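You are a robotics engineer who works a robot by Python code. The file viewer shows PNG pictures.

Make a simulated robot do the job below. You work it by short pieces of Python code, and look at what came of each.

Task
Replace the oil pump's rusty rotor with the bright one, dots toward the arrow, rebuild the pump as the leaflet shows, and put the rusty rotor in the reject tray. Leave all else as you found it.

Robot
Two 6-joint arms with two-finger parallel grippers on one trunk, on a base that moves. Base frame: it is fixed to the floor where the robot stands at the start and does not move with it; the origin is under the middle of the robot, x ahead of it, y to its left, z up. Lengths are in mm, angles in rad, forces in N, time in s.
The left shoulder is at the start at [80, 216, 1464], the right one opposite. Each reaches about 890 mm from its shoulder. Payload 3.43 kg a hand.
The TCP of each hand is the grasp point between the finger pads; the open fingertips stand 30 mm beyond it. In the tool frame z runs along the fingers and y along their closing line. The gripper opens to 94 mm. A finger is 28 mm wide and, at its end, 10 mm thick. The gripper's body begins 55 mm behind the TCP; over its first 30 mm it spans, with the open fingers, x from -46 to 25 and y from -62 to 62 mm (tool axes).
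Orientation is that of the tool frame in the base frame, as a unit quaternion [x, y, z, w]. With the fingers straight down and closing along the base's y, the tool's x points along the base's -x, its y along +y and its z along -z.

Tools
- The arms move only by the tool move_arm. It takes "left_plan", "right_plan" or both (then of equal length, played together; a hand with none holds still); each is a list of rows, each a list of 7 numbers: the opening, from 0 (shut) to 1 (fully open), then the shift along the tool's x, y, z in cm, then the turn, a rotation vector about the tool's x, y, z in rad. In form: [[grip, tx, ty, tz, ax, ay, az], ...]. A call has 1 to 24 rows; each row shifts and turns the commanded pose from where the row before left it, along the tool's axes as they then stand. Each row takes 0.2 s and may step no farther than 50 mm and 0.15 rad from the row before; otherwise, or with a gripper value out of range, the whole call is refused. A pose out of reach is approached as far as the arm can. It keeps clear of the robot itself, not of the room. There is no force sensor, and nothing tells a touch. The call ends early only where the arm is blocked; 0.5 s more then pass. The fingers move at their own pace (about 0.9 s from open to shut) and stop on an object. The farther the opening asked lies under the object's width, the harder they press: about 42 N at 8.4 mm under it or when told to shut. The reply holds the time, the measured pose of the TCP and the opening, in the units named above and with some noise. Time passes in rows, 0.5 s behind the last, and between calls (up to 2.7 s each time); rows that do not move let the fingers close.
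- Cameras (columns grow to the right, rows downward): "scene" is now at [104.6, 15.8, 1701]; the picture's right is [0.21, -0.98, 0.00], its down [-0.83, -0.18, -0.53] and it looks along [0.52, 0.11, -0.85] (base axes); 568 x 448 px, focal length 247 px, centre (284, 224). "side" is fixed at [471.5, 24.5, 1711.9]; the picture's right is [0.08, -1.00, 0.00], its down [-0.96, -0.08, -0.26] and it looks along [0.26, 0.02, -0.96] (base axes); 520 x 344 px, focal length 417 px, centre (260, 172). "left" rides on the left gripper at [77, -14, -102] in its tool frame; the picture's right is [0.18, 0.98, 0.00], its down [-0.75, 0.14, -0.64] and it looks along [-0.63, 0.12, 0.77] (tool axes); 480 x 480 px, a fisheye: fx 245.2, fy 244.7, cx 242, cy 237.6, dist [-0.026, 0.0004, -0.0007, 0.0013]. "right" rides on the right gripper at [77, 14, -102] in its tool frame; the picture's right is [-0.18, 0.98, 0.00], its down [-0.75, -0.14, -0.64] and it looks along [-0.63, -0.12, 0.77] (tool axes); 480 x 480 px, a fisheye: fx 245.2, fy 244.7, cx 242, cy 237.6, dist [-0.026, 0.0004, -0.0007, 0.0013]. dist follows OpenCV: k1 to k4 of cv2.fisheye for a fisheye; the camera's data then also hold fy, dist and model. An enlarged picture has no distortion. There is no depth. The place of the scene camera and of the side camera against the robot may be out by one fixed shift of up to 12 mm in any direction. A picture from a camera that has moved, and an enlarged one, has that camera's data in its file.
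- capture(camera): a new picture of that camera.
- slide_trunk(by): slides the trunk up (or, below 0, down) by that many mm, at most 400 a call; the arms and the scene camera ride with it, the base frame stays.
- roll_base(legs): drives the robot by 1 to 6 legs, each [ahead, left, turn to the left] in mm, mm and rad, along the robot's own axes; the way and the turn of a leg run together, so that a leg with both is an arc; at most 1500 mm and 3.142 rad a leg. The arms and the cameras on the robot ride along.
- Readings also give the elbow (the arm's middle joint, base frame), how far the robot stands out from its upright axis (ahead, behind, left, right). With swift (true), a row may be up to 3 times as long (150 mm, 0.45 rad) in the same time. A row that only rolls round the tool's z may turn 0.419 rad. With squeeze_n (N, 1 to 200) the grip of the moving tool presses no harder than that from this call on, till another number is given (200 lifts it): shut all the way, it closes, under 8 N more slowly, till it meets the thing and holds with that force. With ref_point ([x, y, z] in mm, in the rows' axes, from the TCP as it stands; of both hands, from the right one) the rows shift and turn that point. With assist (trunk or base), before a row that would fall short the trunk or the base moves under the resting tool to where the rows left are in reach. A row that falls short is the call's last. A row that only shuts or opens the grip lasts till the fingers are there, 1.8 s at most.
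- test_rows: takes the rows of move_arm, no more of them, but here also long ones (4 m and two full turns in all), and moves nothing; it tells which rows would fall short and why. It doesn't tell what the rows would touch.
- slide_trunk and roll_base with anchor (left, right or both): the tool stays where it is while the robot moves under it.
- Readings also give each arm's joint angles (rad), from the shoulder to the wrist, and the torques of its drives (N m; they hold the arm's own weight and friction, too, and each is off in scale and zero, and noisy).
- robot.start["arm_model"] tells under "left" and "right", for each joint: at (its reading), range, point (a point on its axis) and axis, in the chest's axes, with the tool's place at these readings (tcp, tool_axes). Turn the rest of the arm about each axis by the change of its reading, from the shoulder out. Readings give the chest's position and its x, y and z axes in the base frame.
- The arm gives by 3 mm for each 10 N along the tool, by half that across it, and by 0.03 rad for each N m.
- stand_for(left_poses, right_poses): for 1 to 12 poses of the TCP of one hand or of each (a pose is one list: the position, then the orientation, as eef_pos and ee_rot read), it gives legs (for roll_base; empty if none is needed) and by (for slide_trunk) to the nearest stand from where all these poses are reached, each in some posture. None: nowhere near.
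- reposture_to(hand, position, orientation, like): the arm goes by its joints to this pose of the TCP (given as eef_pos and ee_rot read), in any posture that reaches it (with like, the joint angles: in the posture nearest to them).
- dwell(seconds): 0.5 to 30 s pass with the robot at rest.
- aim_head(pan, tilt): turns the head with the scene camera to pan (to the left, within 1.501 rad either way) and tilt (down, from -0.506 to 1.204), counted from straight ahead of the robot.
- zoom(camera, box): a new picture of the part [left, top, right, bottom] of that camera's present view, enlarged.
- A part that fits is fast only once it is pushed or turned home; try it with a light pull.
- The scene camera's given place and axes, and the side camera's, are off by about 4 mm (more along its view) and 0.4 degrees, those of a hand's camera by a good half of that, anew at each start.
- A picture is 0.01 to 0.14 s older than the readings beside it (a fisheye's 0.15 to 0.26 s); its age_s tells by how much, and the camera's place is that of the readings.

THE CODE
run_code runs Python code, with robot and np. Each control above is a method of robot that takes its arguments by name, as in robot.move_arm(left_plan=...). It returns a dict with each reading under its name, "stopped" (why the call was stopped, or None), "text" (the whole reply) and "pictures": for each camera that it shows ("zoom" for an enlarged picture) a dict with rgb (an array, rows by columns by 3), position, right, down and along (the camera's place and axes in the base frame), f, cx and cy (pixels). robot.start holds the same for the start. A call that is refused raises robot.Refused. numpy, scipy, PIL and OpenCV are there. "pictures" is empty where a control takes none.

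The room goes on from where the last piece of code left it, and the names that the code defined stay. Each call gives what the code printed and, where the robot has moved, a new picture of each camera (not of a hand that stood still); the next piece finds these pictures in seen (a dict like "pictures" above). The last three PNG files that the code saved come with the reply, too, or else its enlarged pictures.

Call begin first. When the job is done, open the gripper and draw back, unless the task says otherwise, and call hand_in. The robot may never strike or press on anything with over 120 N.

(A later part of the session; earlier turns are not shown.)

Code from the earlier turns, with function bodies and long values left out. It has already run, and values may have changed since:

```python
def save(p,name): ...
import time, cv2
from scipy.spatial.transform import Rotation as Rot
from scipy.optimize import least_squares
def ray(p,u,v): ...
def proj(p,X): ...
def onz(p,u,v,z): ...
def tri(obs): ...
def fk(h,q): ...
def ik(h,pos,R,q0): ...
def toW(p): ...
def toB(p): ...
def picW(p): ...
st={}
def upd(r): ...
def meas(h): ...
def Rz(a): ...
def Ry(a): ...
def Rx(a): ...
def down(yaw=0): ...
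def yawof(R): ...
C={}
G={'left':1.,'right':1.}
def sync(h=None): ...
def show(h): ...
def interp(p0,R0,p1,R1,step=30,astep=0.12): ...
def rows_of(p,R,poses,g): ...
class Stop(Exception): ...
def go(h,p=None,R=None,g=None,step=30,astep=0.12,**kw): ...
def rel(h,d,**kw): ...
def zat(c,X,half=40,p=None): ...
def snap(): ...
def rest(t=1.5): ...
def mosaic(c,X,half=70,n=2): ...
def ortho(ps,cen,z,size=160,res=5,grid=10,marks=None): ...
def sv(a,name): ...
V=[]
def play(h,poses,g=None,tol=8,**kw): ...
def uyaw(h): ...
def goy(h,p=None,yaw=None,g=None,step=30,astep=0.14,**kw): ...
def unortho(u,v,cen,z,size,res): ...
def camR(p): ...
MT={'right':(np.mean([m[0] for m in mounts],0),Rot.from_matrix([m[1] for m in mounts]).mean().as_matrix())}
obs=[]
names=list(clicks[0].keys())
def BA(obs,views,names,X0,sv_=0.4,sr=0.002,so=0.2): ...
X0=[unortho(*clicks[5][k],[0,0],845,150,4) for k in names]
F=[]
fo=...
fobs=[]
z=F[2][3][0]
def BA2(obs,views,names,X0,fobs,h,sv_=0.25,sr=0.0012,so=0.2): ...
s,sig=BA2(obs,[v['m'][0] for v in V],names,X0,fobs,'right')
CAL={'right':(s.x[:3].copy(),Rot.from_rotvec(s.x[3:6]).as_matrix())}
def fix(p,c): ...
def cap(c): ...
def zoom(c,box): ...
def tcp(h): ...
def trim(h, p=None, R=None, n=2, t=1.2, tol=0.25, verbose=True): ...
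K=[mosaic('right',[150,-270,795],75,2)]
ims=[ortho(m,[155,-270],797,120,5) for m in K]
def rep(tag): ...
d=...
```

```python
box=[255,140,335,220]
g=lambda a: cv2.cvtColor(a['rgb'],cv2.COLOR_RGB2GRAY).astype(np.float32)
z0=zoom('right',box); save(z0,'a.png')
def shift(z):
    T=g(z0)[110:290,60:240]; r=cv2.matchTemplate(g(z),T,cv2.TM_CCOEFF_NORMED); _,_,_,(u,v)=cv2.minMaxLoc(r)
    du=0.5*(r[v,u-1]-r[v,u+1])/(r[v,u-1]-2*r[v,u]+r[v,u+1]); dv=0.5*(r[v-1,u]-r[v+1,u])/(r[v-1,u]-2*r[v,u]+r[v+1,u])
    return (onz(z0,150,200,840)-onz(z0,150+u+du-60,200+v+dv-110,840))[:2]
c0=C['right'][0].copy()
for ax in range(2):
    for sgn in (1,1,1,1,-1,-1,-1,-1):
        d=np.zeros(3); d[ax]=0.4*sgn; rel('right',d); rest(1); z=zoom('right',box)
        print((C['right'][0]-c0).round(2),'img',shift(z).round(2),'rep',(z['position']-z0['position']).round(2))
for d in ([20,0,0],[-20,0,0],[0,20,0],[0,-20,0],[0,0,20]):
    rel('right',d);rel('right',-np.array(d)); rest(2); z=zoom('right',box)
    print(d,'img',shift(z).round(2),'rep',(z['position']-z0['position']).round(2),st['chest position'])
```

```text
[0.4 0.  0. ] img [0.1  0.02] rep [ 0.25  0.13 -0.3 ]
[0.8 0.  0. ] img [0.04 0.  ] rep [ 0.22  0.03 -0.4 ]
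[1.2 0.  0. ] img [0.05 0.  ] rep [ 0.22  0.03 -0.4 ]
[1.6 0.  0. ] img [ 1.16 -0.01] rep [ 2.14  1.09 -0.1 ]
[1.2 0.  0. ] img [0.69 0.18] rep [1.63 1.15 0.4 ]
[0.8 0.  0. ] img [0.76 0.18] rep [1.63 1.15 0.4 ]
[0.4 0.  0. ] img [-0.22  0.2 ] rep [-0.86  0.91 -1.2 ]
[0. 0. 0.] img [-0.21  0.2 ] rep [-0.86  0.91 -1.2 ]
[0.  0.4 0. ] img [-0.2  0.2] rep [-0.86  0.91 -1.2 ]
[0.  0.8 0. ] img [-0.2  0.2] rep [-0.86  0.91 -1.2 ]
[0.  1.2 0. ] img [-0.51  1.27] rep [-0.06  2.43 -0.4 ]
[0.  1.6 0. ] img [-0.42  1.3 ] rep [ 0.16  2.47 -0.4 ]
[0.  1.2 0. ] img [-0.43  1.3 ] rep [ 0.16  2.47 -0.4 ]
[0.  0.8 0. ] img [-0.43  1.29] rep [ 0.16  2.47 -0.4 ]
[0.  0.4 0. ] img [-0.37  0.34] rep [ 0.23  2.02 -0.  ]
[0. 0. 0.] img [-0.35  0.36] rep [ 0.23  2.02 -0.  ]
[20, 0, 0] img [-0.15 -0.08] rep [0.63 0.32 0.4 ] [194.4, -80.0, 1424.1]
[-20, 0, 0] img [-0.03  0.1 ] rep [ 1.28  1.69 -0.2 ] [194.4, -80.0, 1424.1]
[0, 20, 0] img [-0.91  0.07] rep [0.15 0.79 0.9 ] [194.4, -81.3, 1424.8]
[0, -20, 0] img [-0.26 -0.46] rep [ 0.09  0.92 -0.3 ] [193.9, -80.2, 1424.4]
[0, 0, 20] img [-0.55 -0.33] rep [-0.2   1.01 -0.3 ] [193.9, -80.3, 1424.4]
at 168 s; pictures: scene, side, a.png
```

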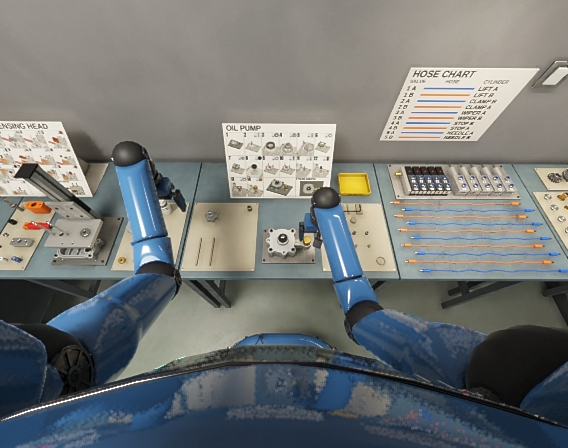

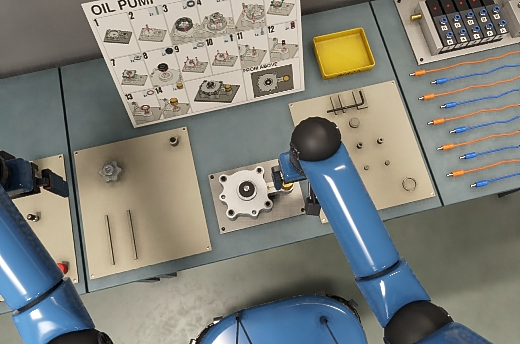

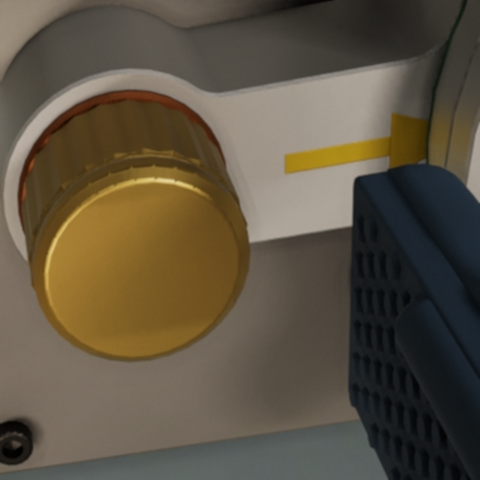

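```python
PAIRS={'left':[],'right':[]}
def note(h,t=1.5):
    if t: rest(t)
    m=tcp(h) if h in MT else meas(h); m2=meas(h)
    PAIRS[h].append((C[h][0].copy(),C[h][1].copy(),m[0],m[1],m2[0]))
def recal(h,n=12):
    P=PAIRS[h][-n:]
    def f(x):
        E=Rot.from_rotvec(x[3:]).as_matrix(); c=P[-1][0]; r=[]
        for cp,cR,mp,mR,m2 in P:
            r+=list((E@(cp-c)+c+x[:3]-mp)/0.6)+list(Rot.from_matrix(E@cR@mR.T).as_rotvec()/0.002)
        return np.array(r)
    s=least_squares(f,np.zeros(6)); x=s.x; E=Rot.from_rotvec(x[3:]).as_matrix(); c=P[-1][0].copy()
    T=lambda p,R:(E@(p-c)+c+x[:3],E@R)
    C[h]=T(*C[h]); PAIRS[h]=[(*T(a,b),m,R,m2) for a,b,m,R,m2 in PAIRS[h]]
    res=s.fun.reshape(-1,6)
    print('recal',h,len(P),x[:3].round(2),(x[3:]*1e3).round(1),'sd',(res[:,:3].std(0)*.6).round(2),(res[:,3:].std(0)*2).round(1))
def bright(a,gm=0.5): return (255*(a/255.)**gm).astype(np.uint8)
SC={'FL':np.array([44.4,37.85]),'FR':np.array([44.4,-42.2]),'NL':np.array([-32,37.85]),'NR':np.array([-32,-42.2])}
ZH=842.7
go('right',[0,-120,915]); note('right')
H0={}
for k in ('NR','FR','FL','NL'):
    goy('right',[SC[k][0]+55,SC[k][1]-14,910],0); note('right')
    H0[k]=zat('right',[*SC[k],ZH],20)
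goy('right',[-32,-42,910],-1.0); note('right')
goy('right',[-32,-42,910],1.0); note('right')
recal('right')
sv(np.hstack([bright(ortho(H0[k],SC[k],ZH,20,16,grid=5)) for k in ('FL','FR','NL','NR')]),'a.png')
```

```text
recal right 7 [-0.64 -0.09 -0.09] [-0.6 -4.2 -0.4] sd [0.3  0.74 0.55] [0.6 1.4 1.2]
at 189 s; pictures: scene, right, side, a.png
```

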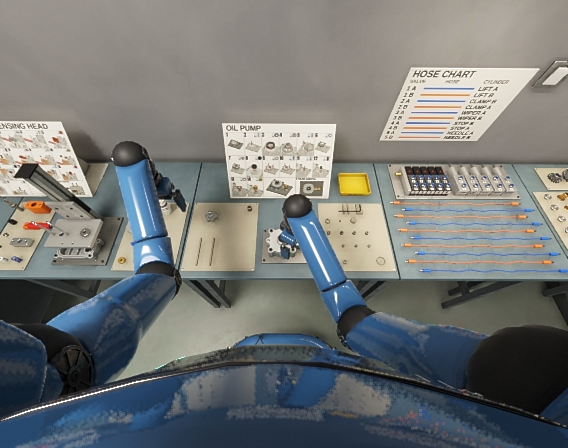

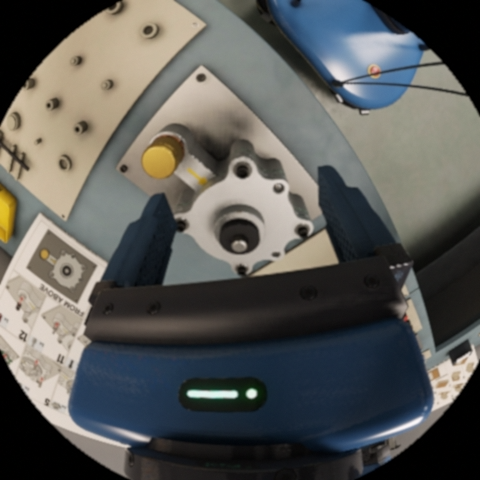

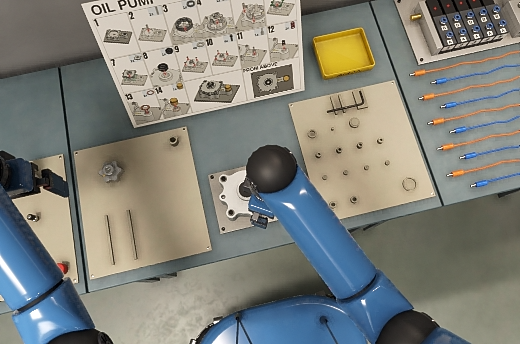

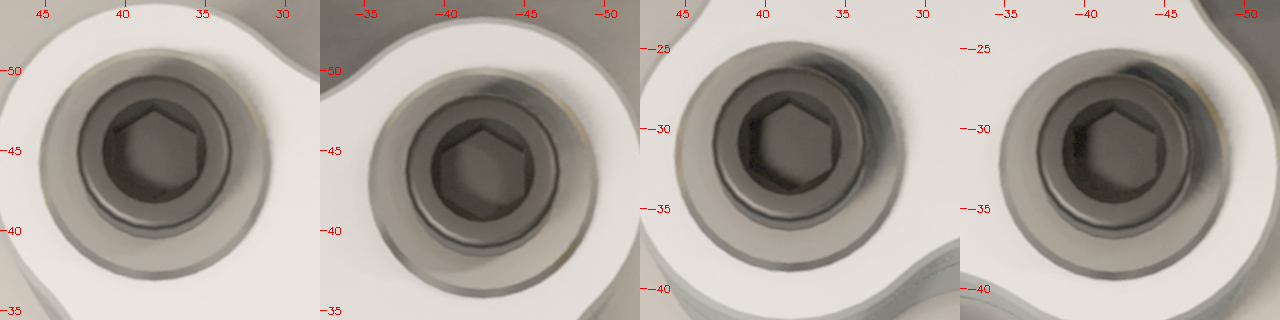

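```python
goy('right',[*SC['NR'],900],0,g=0.22); note('right')
go('right',[*SC['NR'],880],step=10); note('right')
z1=zat('right',[*SC['NR'],ZH],30)
go('right',[*SC['NR'],868.0],step=5); note('right'); show('right')
z2=zat('right',[*SC['NR'],ZH],30)
def mark(z,pts,col=(0,255,0),gm=0.6,img=None):
    a=bright(z['rgb'],gm).copy() if img is None else img
    for X in pts:
        u,v=proj(z,X); cv2.drawMarker(a,(int(round(u)),int(round(v))),col,cv2.MARKER_CROSS,9,1)
    return a
def tp(z,v): return z['tool'][0]+z['tool'][1]@np.asarray(v,float)
sv(np.hstack([mark(z,[tp(z,[0,0,z['tool'][0][2]-ZH])]) for z in (z1,z2)]),'a.png'); print(z2['tool'][0])
```

```text
right pos [-32.74 -42.38 869.  ] yaw -0.002 z [ 0.     0.002 -1.   ] err [-0.74 -0.18  1.  ] [ 0.002 -0.    -0.002] w 20.8 q [-0.431, 0.18, 0.0, 1.504, 0.0, -1.682, 0.429] stop None
[-30.862 -40.31  867.614]
at 197 s; pictures: scene, right, side, a.png
```

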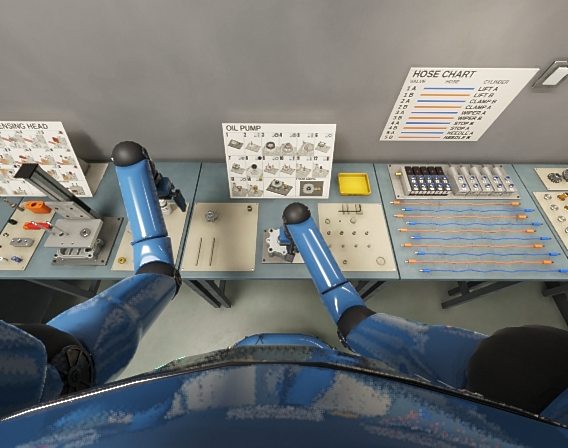

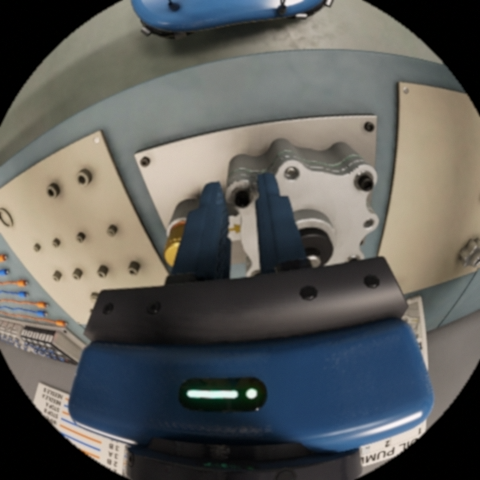

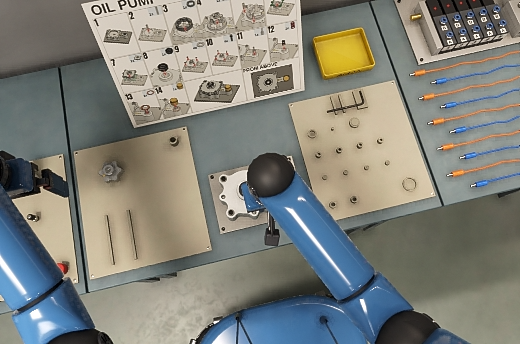

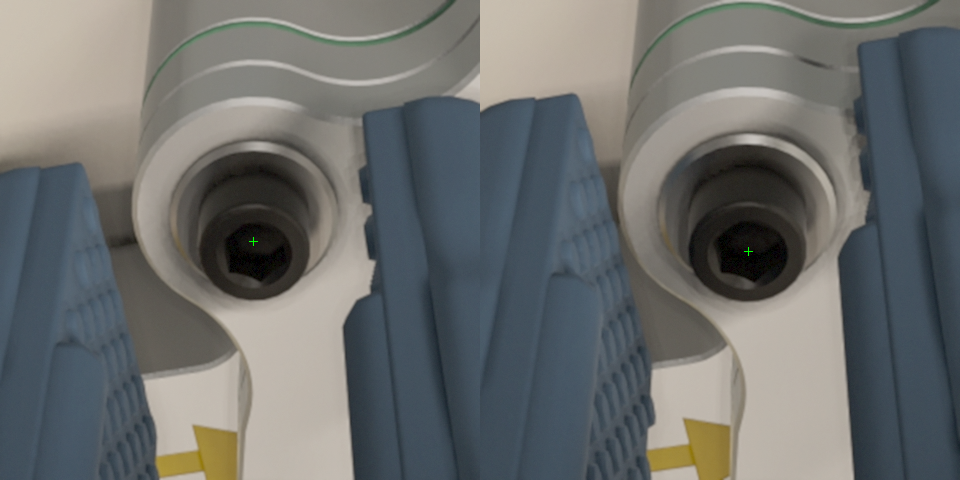

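```python
def grip(h,g,**kw):
    G[h]=g; r=upd(robot.move_arm(**{h+'_plan':[[g,0,0,0,0,0,0]]},**kw)); return st[h+'_grip_width']
def tq(h): return np.array(st[h+'_joint torques'])
print(grip('right',0)); rest(0.5); print(st['right_grip_width'],tq('right'))
zs_=[zat('right',[*SC['NR'],ZH],20)]
for y in (0.15,0.3,0.5):
    goy('right',yaw=y,astep=0.05); print(y,tq('right'),st['right_grip_width'],st['right_joint angles'][6])
    zs_.append(zat('right',[*SC['NR'],ZH],20))
grip('right',0.22); goy('right',yaw=0); rest(1); zs_.append(zat('right',[*SC['NR'],ZH],20))
sv(np.hstack([bright(z['rgb'],0.45) for z in (zs_[0],zs_[3],zs_[4])]),'a.png')
```

```text
8.3
8.3 [ 0.92 15.4   0.6   5.45 -0.42 -0.41  0.  ]
0.15 [ 0.03 14.83  0.49  5.2  -0.24 -0.37 -0.05] 8.3 0.281
0.3 [ 0.81 14.52  0.45  5.65 -0.16 -0.54 -0.05] 8.3 0.133
0.5 [-0.01 14.66  0.67  5.66 -0.08 -0.61 -0.11] 8.3 -0.063
at 211 s; pictures: scene, side, a.png
```

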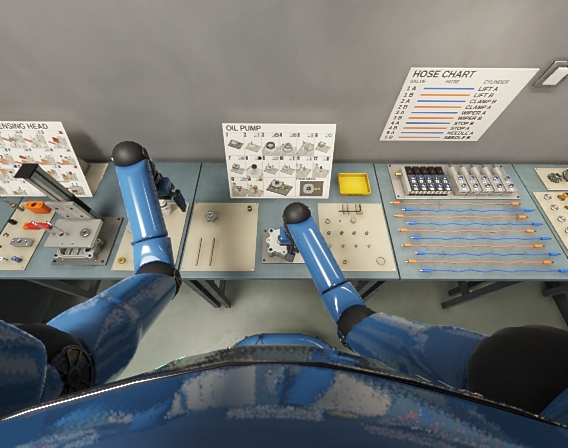

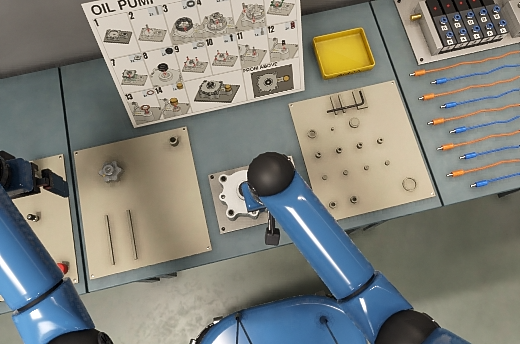

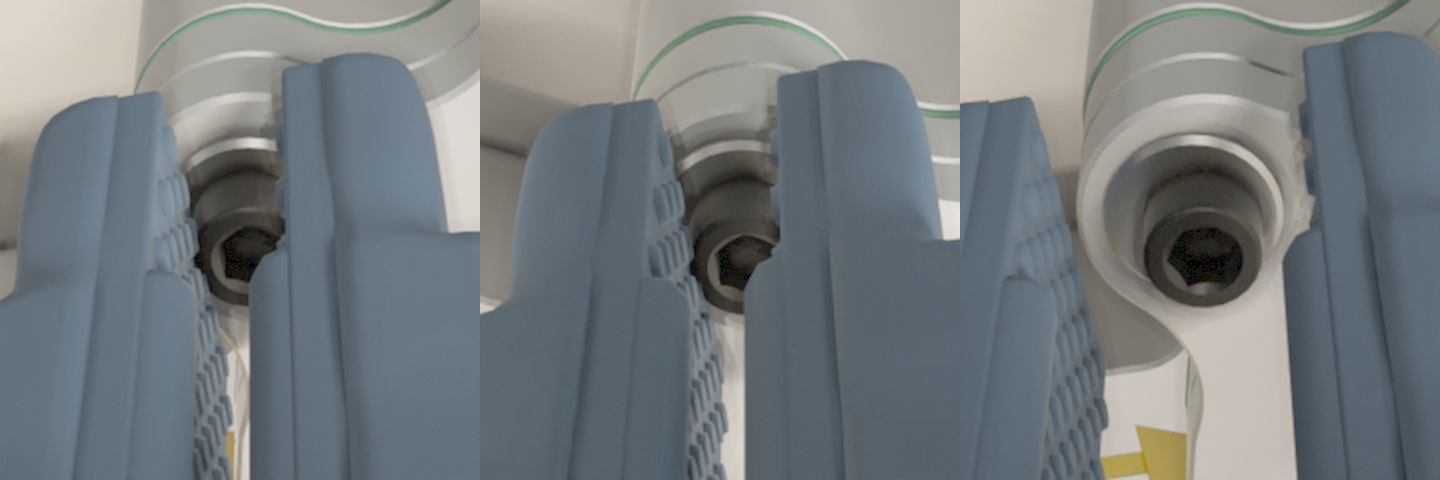

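```python
t0=time.time()
def roll(h,yaw,step=0.35):
    y0=uyaw(h); n=int(max(1,np.ceil(abs(yaw-y0)/step))); p,R=C[h]
    return play(h,[(p.copy(),R@Rz(-(yaw-y0)*i/n)) for i in range(1,n+1)])
TURN={'NR':0.5,'FR':0,'FL':0,'NL':0}
def stroke(k,y0,y1,dz,h='right',nseg=3):
    roll(h,y0); rest(0.7); w=grip(h,0); z0=C[h][0][2]; out=[]
    for i in range(1,nseg+1):
        goy(h,[*C[h][0][:2],z0+dz*i/nseg],y0+(y1-y0)*i/nseg); out.append((st[h+'_grip_width'],tq(h)[6],round(meas(h)[0][2]-C[h][0][2],1),tq(h)[1],tq(h)[3]))
    TURN[k]+=y1-y0; print(k,'turned %.2f'%TURN[k],w,out)
zA=zs_[4]
stroke('NR',-2.4,3.3,0.9); grip('right',0.22); roll('right',0); go('right',[*SC['NR'],878]);go('right',[*SC['NR'],868]); rest(1.5); zB=zat('right',[*SC['NR'],ZH],20)
sv(np.hstack([bright(z['rgb'],0.45) for z in (zA,zB)]),'a.png'); print(time.time()-t0)
```

```text
NR turned 6.20 8.7 [(8.7, np.float64(-0.05), np.float64(0.2), np.float64(14.16), np.float64(5.57)), (8.6, np.float64(-0.08), np.float64(1.3), np.float64(13.42), np.float64(4.66)), (8.6, np.float64(-0.04), np.float64(1.3), np.float64(12.98), np.float64(4.91))]
40.02737545967102
at 230 s; pictures: scene, side, a.png
```

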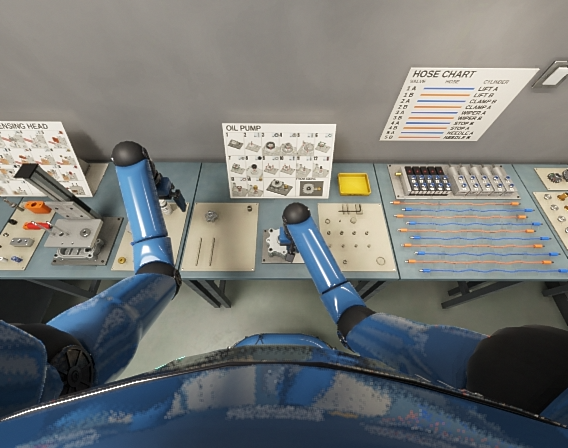

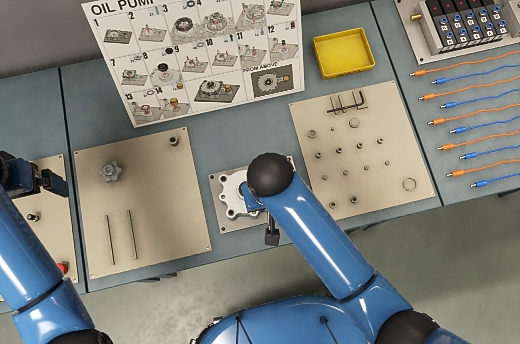

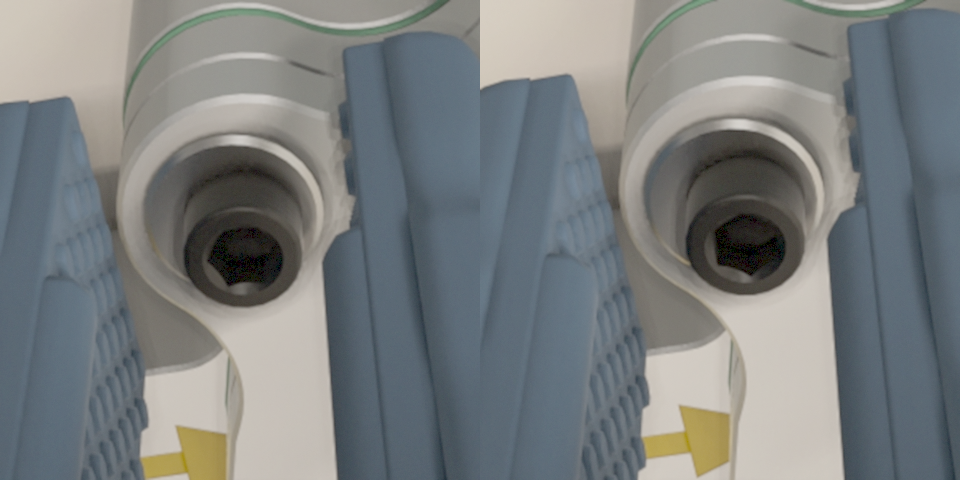

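```python
def strokeF(k,y0,y1,z0,dz,h='right',step=0.38,xy=None):
    xy=SC[k] if xy is None else xy
    grip(h,0.22); 
    if abs(C[h][0][2]-z0)>0.01 or np.linalg.norm(C[h][0][:2]-xy)>0.01:
        go(h,[*xy,z0+3]); go(h,[*xy,z0])
    roll(h,y0,0.4); w=grip(h,0)
    n=int(np.ceil(abs(y1-y0)/step)); p,R=C[h]; poses=[]
    for i in range(1,n+1):
        R=R@Rz(-(y1-y0)/n); poses.append((p.copy(),R))
        if i==n//3: p=p+[0,0,dz]; poses.append((p.copy(),R))
    play(h,poses); TURN[k]+=y1-y0
    return w
def pulltest(h='right',d=3):
    a=tq(h); z=meas(h)[0][2]; zi=zoom(h,[200,150,280,230])
    rel(h,[0,0,d]); b=tq(h); z2=meas(h)[0][2]; zj=zoom(h,[200,150,280,230])
    return (b-a)[[1,3]].round(1),round(float(z2-z),1),zi,zj
t0=time.time(); ims=[]
for i in range(4):
    z0=868+TURN['NR']/(2*np.pi)
    w=strokeF('NR',-2.4,3.3,z0,1.0); a,b,zi,zj=pulltest(); rel('right',[0,0,-3]); print(round(TURN['NR']/2/np.pi,2),w,st['right_grip_width'],a,b); ims.append(np.vstack([zi['rgb'],zj['rgb']]))
sv(bright(np.hstack(ims),0.6)[::2,::2],'a.png'); print(time.time()-t0)
```

```text
1.89 8.4 8.4 [3.7 1.9] 0.0
2.8 8.6 8.6 [4.1 2.2] 0.0
3.71 8.3 8.2 [2.  2.1] 0.1
4.62 8.8 8.8 [ 0.9 -0.3] 3.2
78.06506013870239
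at 271 s; pictures: scene, right, side, a.png
```

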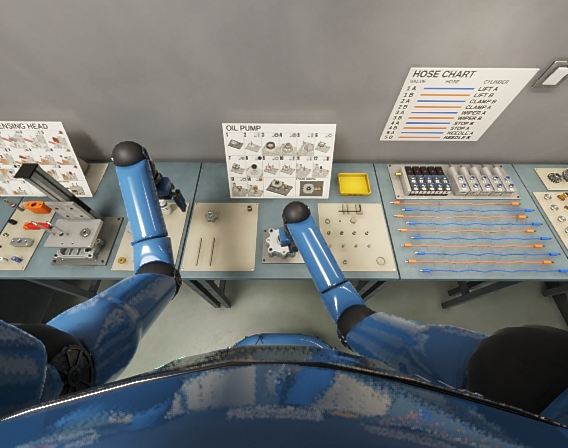

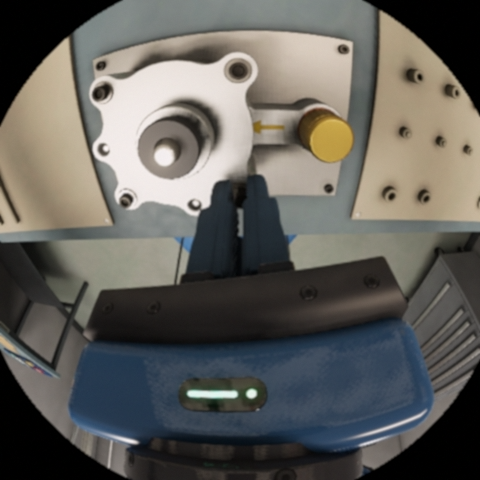

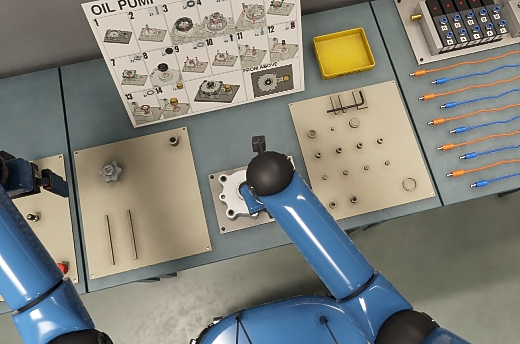

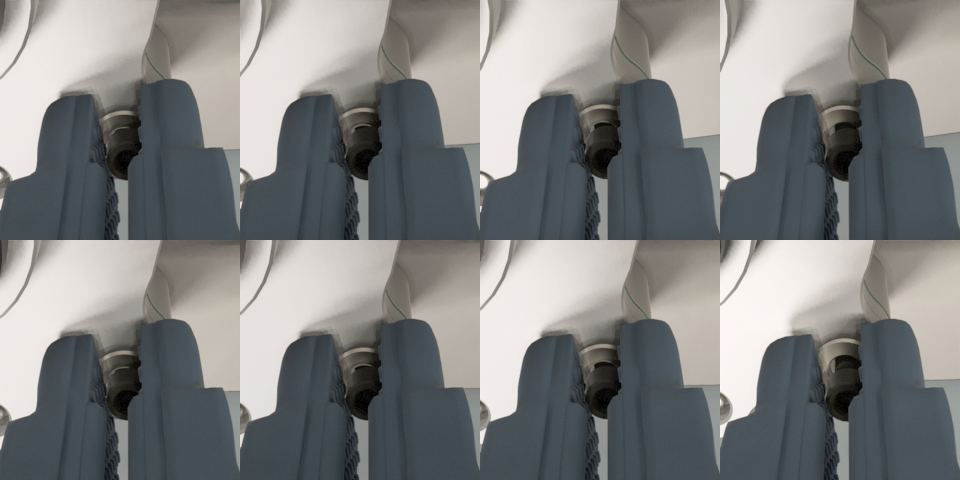

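```python
print(C['right'][0]); ZG={'NR':C['right'][0][2]}
ims=[]
for dz in (8,8,8,10):
    rel('right',[0,0,dz],step=4); ims.append(zoom('right',[190,130,290,230])['rgb']); print(tq('right'),st['right_grip_width'])
rel('right',[0,0,15],step=8); goy('right',[-20,-130,925],1.57); note('right')
zsd=zat('scene',[-20,-130,885],20)
sv(bright(np.hstack(ims),0.6)[::2,::2],'a.png'); save(zsd,'b.png')
```

```text
[-32.    -42.2   872.708]
[-0.41 17.51  0.29  5.92 -0.13 -0.12  0.07] 8.8
[-0.21 17.02  0.39  5.61  0.01 -0.05 -0.03] 8.8
[-0.11 17.72  0.32  6.19 -0.01 -0.11 -0.03] 8.8
[-0.03 17.79  0.42  5.74 -0.04 -0.04 -0.03] 8.8
at 280 s; pictures: scene, right, side, a.png, b.png
```

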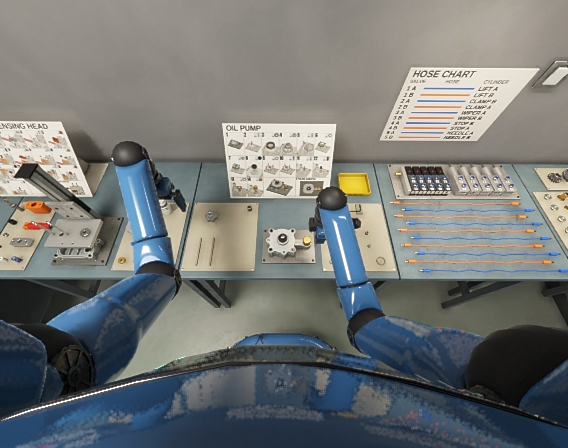

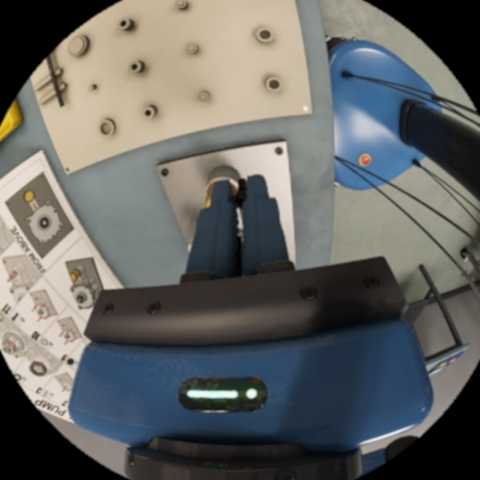

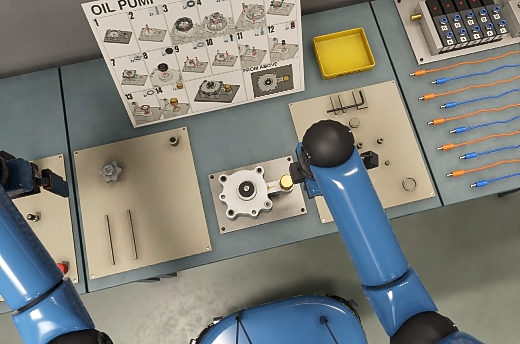

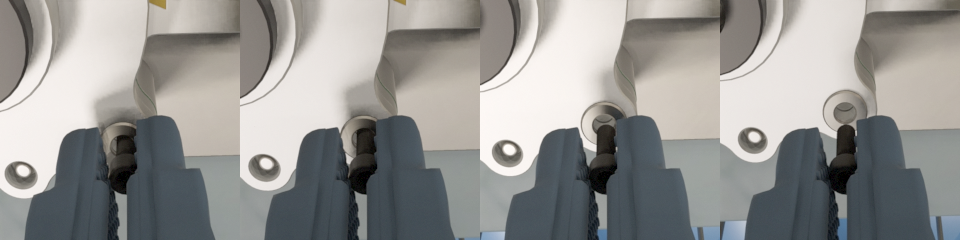

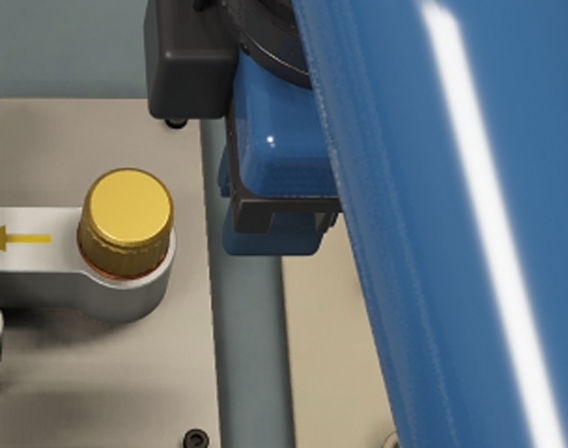

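```python
def repose(p,h,pose=None,w=0.75):
    # picture with its camera pose blended toward the one that follows from the commanded tool pose
    pose=pose or C[h]; t0,R0=p['tool']
    t=t0+w*(pose[0]-t0); R=Rot.from_rotvec(w*Rot.from_matrix(pose[1]@R0.T).as_rotvec()).as_matrix()@R0
    q=dict(p); q['position']=t+R@(R0.T@(p['position']-t0))
    for k in('right','down','along'): q[k]=R@R0.T@p[k]
    q['tool']=(t,R); return q
def mos(h,X,half=70,n=2): return [repose(p,h) for p in mosaic(h,X,half,n)]
def zc_(h,X,half=40): return repose(zat(h,X,half),h)
M=[]
for p,y in (([30,-260,895],0),([100,-260,895],0),([30,-250,895],3.0)):
    goy('right',p,y); note('right'); M.append(mos('right',[30,-262,795],115,3))
recal('right')
ims=[ortho(m,[30,-262],798,190,6)[290:860] for m in M]
sv(np.vstack(ims[:2]),'a.png'); sv(ims[2],'b.png')
```

```text
recal right 12 [-0.77  0.54 -0.24] [ 0.5  0.1 -5.1] sd [0.71 0.85 0.59] [ 1.6  1.6 18.3]
at 293 s; pictures: scene, right, side, a.png, b.png
```

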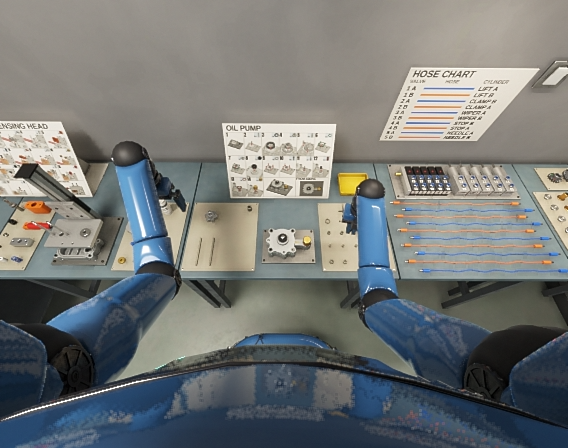

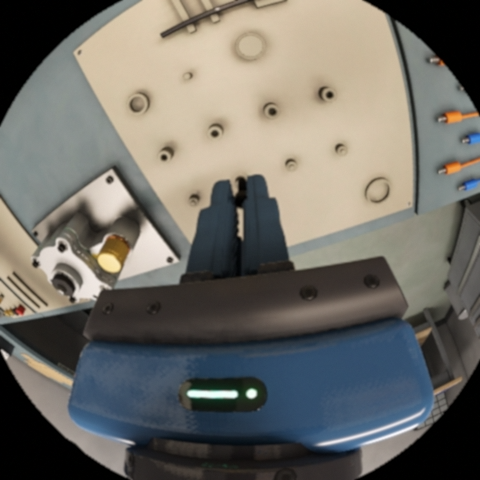

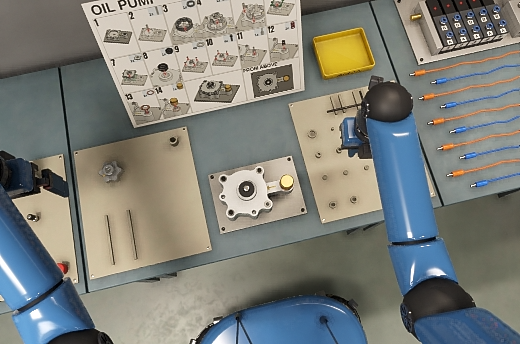

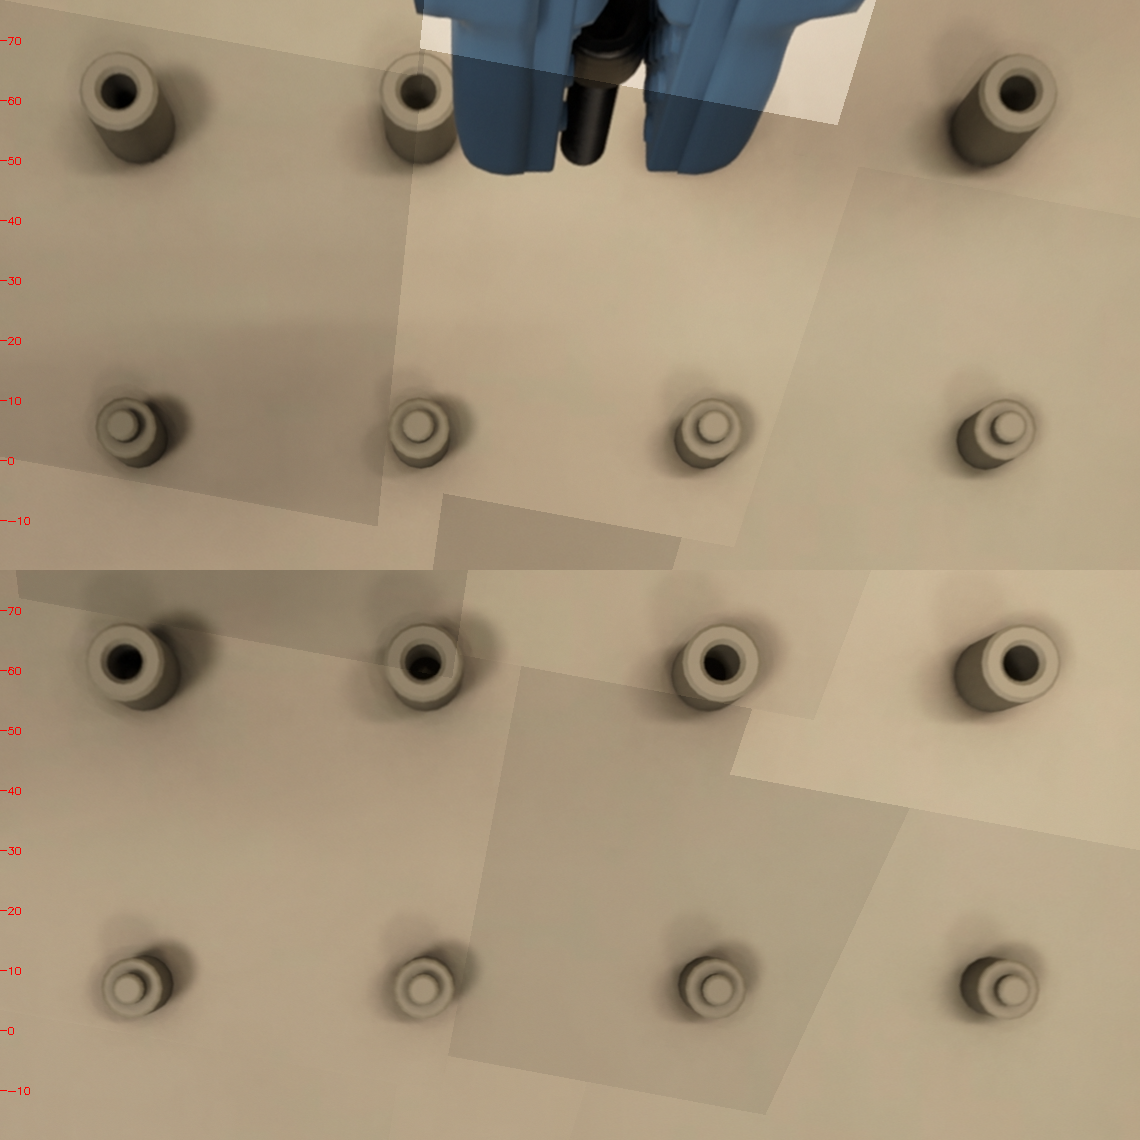

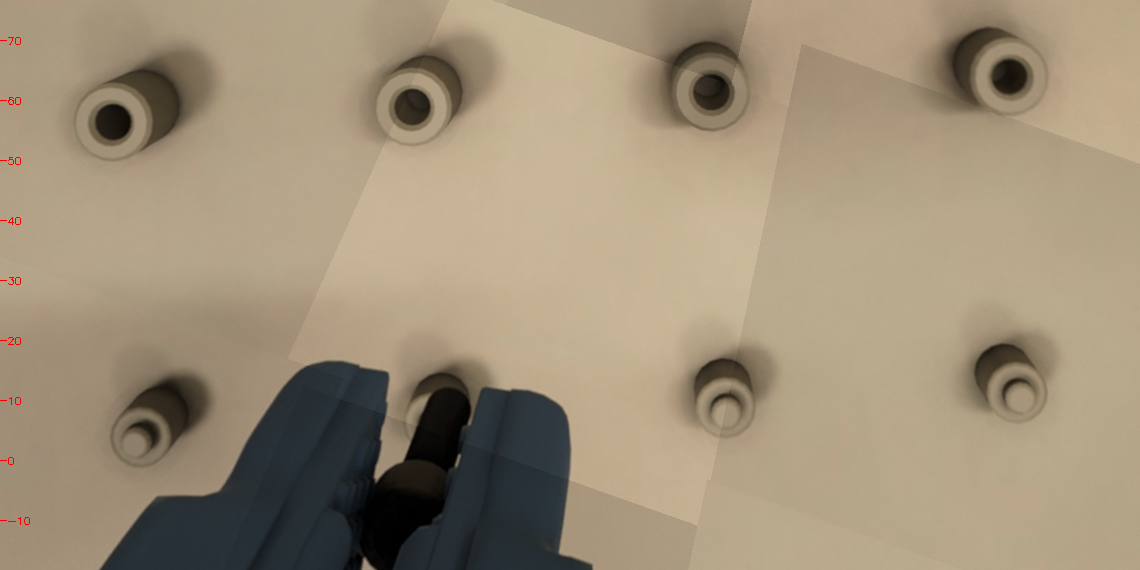

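```python
print(st['right_joint angles']); lastm=PAIRS['right'][-1]
M[2]=[repose(p,'right',(lastm[2],lastm[3]),1.0) for p in M[2]]
def play(h,poses,g=None,tol=8,**kw):
    if g is not None: G[h]=g
    for i in range(0,len(poses),24):
        ch=poses[i:i+24]
        r=upd(robot.move_arm(**{h+'_plan':rows_of(*C[h],ch,G[h])},**kw))
        C[h]=ch[-1]
        p,R=meas(h); e=np.linalg.norm(p-C[h][0]); er=np.linalg.norm(Rot.from_matrix(R@C[h][1].T).as_rotvec())
        extra=[l for l in r['text'].split('\n') if l.split(':')[0] not in r and 'joints allow' not in l and l.strip()]
        if extra: print('NOTE',extra)
        if r['stopped'] or e>tol or er>0.05 or any('reach' in l or 'short' in l for l in extra):
            print('STOPPED',r['stopped'],e,er); show(h); C[h]=tcp(h) if h in MT else meas(h); PAIRS[h]=[]; raise Stop(r['stopped'])
    return r
C['right']=tcp('right'); PAIRS['right']=[]
for p,y in (([30,-230,895],2.2),([60,-200,895],1.57),([50,-260,890],0.8),([90,-220,880],0),([60,-190,900],-0.8),([60,-230,890],-1.57),([30,-200,900],-0.5),([61,-187,890],0)):
    goy('right',p,y); note('right',1.2)
recal('right')
cl=[dict(t1=(119,91),t2=(418,92),t4=(1018,93),p1=(122,425),p2=(418,425),p3=(713,426),p4=(1009,427)),
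    dict(t1=(125,92),t2=(423,92),t3=(722,92),t4=(1021,93),p1=(127,419),p2=(422,420),p3=(717,420),p4=(1013,421))]
o3=lambda u,v:unortho(u,v+290,[30,-262],798,190,6)
ims=ortho(M[2],[30,-262],798,190,6)[290:860]; sv(ims,'a.png')
for i in range(2): print({k:o3(*v)[:2].round(1) for k,v in cl[i].items()}, M[i][0]['position'])
print(M[2][0]['position'])
```

```text
[0.068, 0.257, 0.0, 1.48, -0.002, -1.737, -3.005]
recal right 8 [ 1.88 -0.5  -0.99] [1.1 2.3 4. ] sd [0.77 0.79 0.77] [2.2 2.4 2.5]
{'t1': array([  61.4, -186.9]), 't2': array([  61.2, -236.8]), 't4': array([  61.1, -336.8]), 'p1': array([   5.8, -187.4]), 'p2': array([   5.8, -236.8]), 'p3': array([   5.6, -285.9]), 'p4': array([   5.4, -335.2])} [ -45.164 -245.9    994.99 ]
{'t1': array([  61.2, -187.9]), 't2': array([  61.2, -237.6]), 't3': array([  61.2, -287.4]), 't4': array([  61.1, -337.2]), 'p1': array([   6.8, -188.2]), 'p2': array([   6.6, -237.4]), 'p3': array([   6.6, -286.6]), 'p4': array([   6.4, -335.9])} [  24.435 -245.76   995.19 ]
[ 100.965 -277.702  995.139]
at 315 s; pictures: scene, right, side, a.png
```

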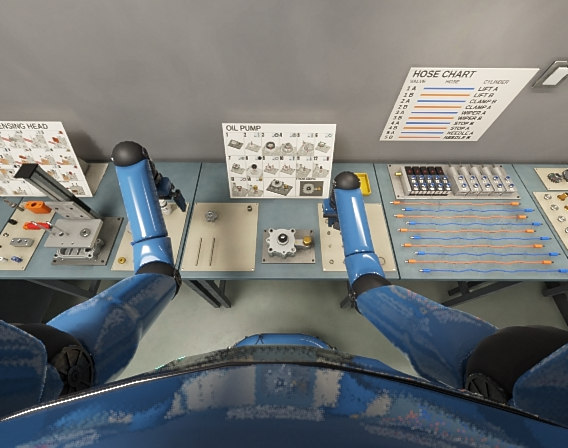

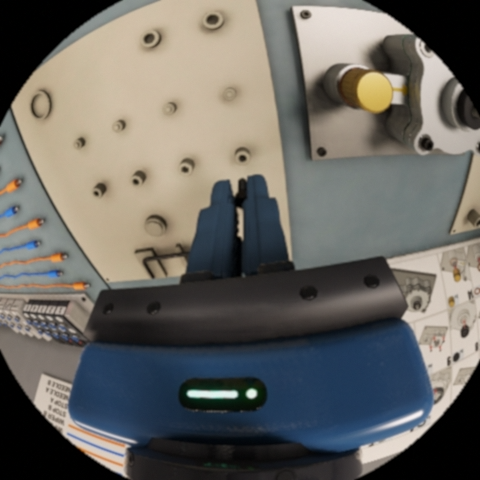

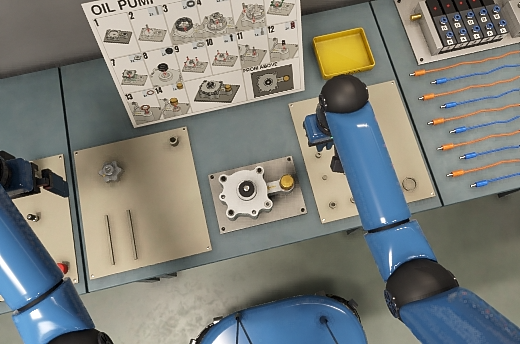

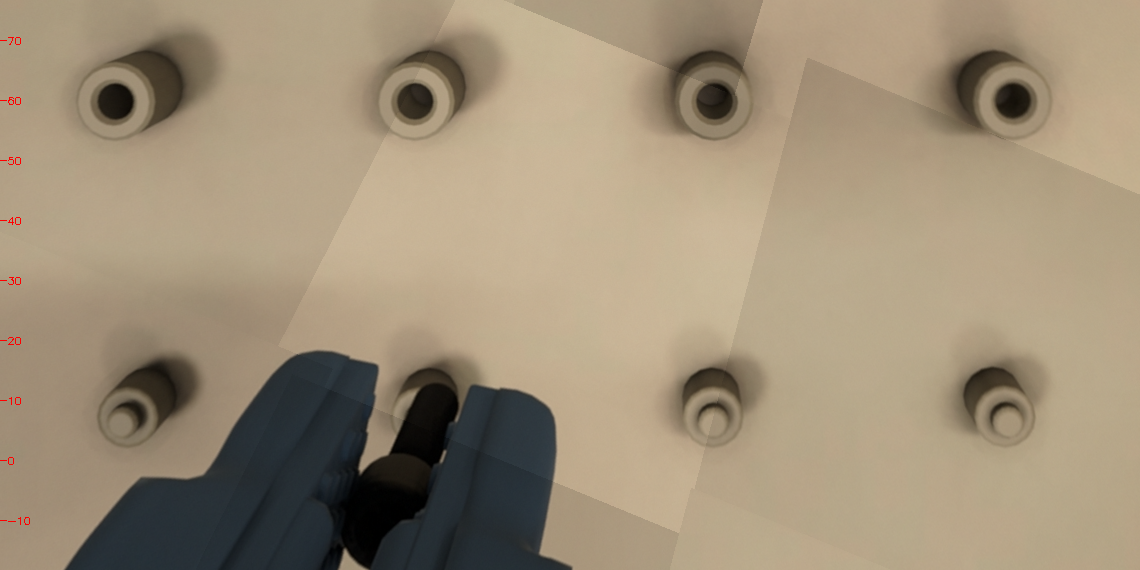

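```python
cl.append(dict(t1=(115,101),t2=(415,101),t3=(714,101),t4=(1012,101),p1=(122,421),p3=(713,420),p4=(1007,420)))
def tri_o(items):
    A=np.zeros((3,3));b=np.zeros(3);rs=[]
    for o,X in items:
        d=X-o;d=d/np.linalg.norm(d);M_=np.eye(3)-np.outer(d,d);A+=M_;b+=M_@o;rs.append((o,M_))
    X=np.linalg.solve(A,b); return X,[round(float(np.linalg.norm(m@(X-o))),2) for o,m in rs]
REST={}
for k in ('t1','t2','t3','t4','p1','p2','p3','p4'):
    X,e=tri_o([(M[i][0]['position'],o3(*cl[i][k])) for i in range(3) if k in cl[i]]); REST[k]=X; print(k,X,e)
def circ(z,img,c,r,col=(0,255,0),R=np.eye(3),n=40,dots=True):
    a=np.linspace(0,2*np.pi,n,endpoint=False); P=np.asarray(c,float)+(R@np.stack([r*np.cos(a),r*np.sin(a),0*a])).T
    for u,v in proj(z,P):
        if abs(u)<5000 and abs(v)<5000: cv2.circle(img,(int(round(u*16)),int(round(v*16))),14,col,-1,cv2.LINE_AA,4)
    return img
def tcirc(z,img,c,r,col=(255,0,0),n=24): return circ(z,img,tp(z,c),r,col,z['tool'][1],n)
goy('right',[*REST['t1'][:2],865],0,step=15); note('right')
z=zc_('right',tp(cap('right'),[0,0,45]),28)
im=bright(z['rgb'],0.55).copy()
for zz,r in ((25.3,5),(31.3,5),(51.3,3)): tcirc(z,im,[0,0,zz],r)
circ(z,im,REST['t1'],6.3)
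sv(cv2.resize(im,None,fx=1.6,fy=1.6,interpolation=cv2.INTER_CUBIC),'a.png')
```

```text
t1 [  60.409 -187.923  800.507] [0.42, 0.81, 0.47]
t2 [  60.379 -237.097  800.325] [0.42, 0.73, 0.37]
t3 [  60.542 -286.187  802.416] [0.32, 0.32]
t4 [  60.246 -335.658  800.255] [0.35, 0.62, 0.55]
p1 [   6.246 -187.42   797.184] [0.38, 0.7, 0.37]
p2 [   6.363 -236.978  795.628] [0.34, 0.34]
p3 [   6.15  -286.306  796.897] [0.31, 0.6, 0.36]
p4 [   6.013 -335.804  796.874] [0.3, 0.65, 0.54]
at 317 s; pictures: scene, right, side, a.png
```

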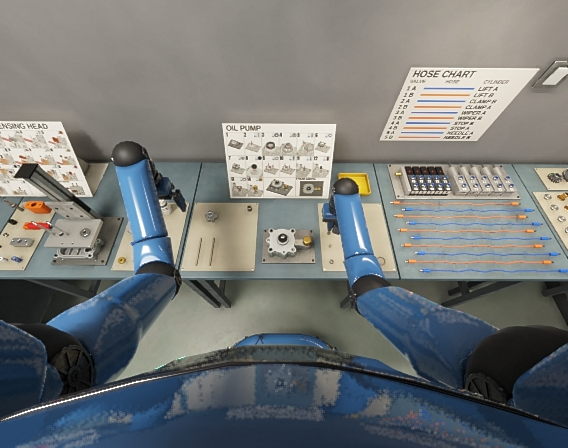

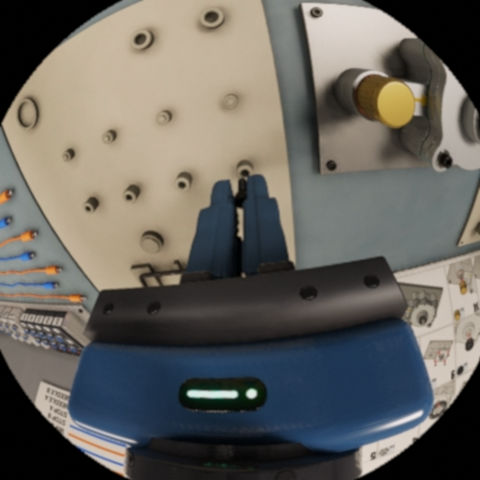

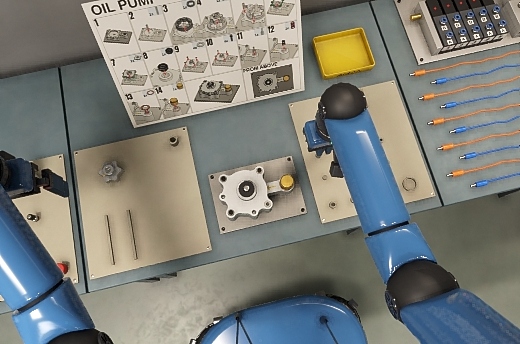

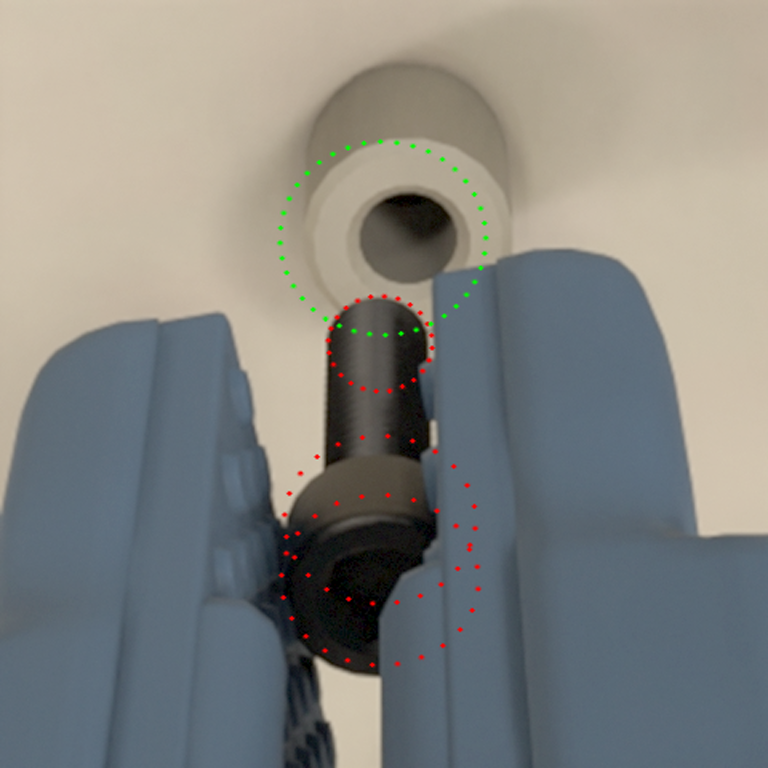

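```python
from scipy import ndimage as ndi
def fingermask(rgb):
    a=cv2.GaussianBlur(rgb,(0,0),1.2).astype(np.float32)+2
    m=(a[...,2]/a[...,0]>1.45)&(a[...,2]>14)
    m=ndi.binary_opening(m,iterations=2)
    return ndi.binary_dilation(m,iterations=5)
def fitc(z,c,model,rng=3.5,sat=0.06,excl=None,sg=1.3):
    # model: list of (dz,r,polarity[,a0,a1]); polarity +1: brighter outside, -1: darker outside, 0: either
    L=np.log(cv2.GaussianBlur(z['rgb'].astype(np.float32).mean(2),(0,0),sg)+12); m=fingermask(z['rgb'])
    if excl is not None: m=m|excl
    m=m.astype(np.float32); c=np.asarray(c,float).copy()
    def score(D):
        tot=np.zeros(len(D))
        for mm in model:
            dz,r,pol=mm[:3]; a=np.linspace(*(mm[3:5] if len(mm)>3 else (0,2*np.pi)),72,endpoint=False); n=np.stack([np.cos(a),np.sin(a),0*a],1)
            base=c+np.c_[D,np.full(len(D),dz)]
            def smp(img,rr,cv=0):
                uv=proj(z,base[:,None,:]+n[None]*rr).astype(np.float32)
                return cv2.remap(img,uv[...,0],uv[...,1],cv2.INTER_LINEAR,borderMode=cv2.BORDER_CONSTANT,borderValue=cv)
            d=smp(L,r+0.2)-smp(L,r-0.2); w=1-smp(m,r,1)
            d=np.abs(d) if pol==0 else pol*d
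            tot+=(np.tanh(d/sat/3)*w).mean(1)
        return tot/len(model)
    for rr,stp in ((rng,0.15),(0.3,0.03)):
        g_=np.arange(-rr,rr+1e-6,stp); D=np.stack(np.meshgrid(g_,g_),-1).reshape(-1,2); sc=score(D); i=sc.argmax(); c[:2]+=D[i]
    return c,float(sc[i])
def overlay(z,c,model,gm=0.55,im=None):
    im=bright(z['rgb'],gm).copy() if im is None else im
    for mm in model: circ(z,im,np.asarray(c)+[0,0,mm[0]],mm[1],n=28)
    return im
def axis_at(z,zz):
    t,R=z['tool']; return t+R[:,2]*(zz-t[2])/R[2,2]
TUBE=[(0,6.2,-1),(-0.6,3.05,1)]
ims=[]
for y in (0,1.57,-1.57,0):
    goy('right',[*REST['t1'][:2],868],y); note('right',1.2)
    z=zc_('right',REST['t1'],18); c,sc=fitc(z,REST['t1'],TUBE); print(y,(c-axis_at(z,c[2])).round(2),round(sc,2),(PAIRS['right'][-1][2]-C['right'][0]).round(2)); ims.append(overlay(z,c,TUBE))
sv(np.hstack(ims)[::,::],'a.png')
```

```text
0 [-0.27  1.7   0.  ] 0.75 [ 0.05  0.32 -0.05]
1.57 [-0.09 -0.82  0.  ] 0.8 [ 0.62  1.66 -0.46]
-1.57 [0.73 2.11 0.  ] 0.74 [1.19 0.47 0.37]
0 [-0.88  0.63  0.  ] 0.76 [0.11 0.85 1.16]
at 333 s; pictures: scene, right, side, a.png
```

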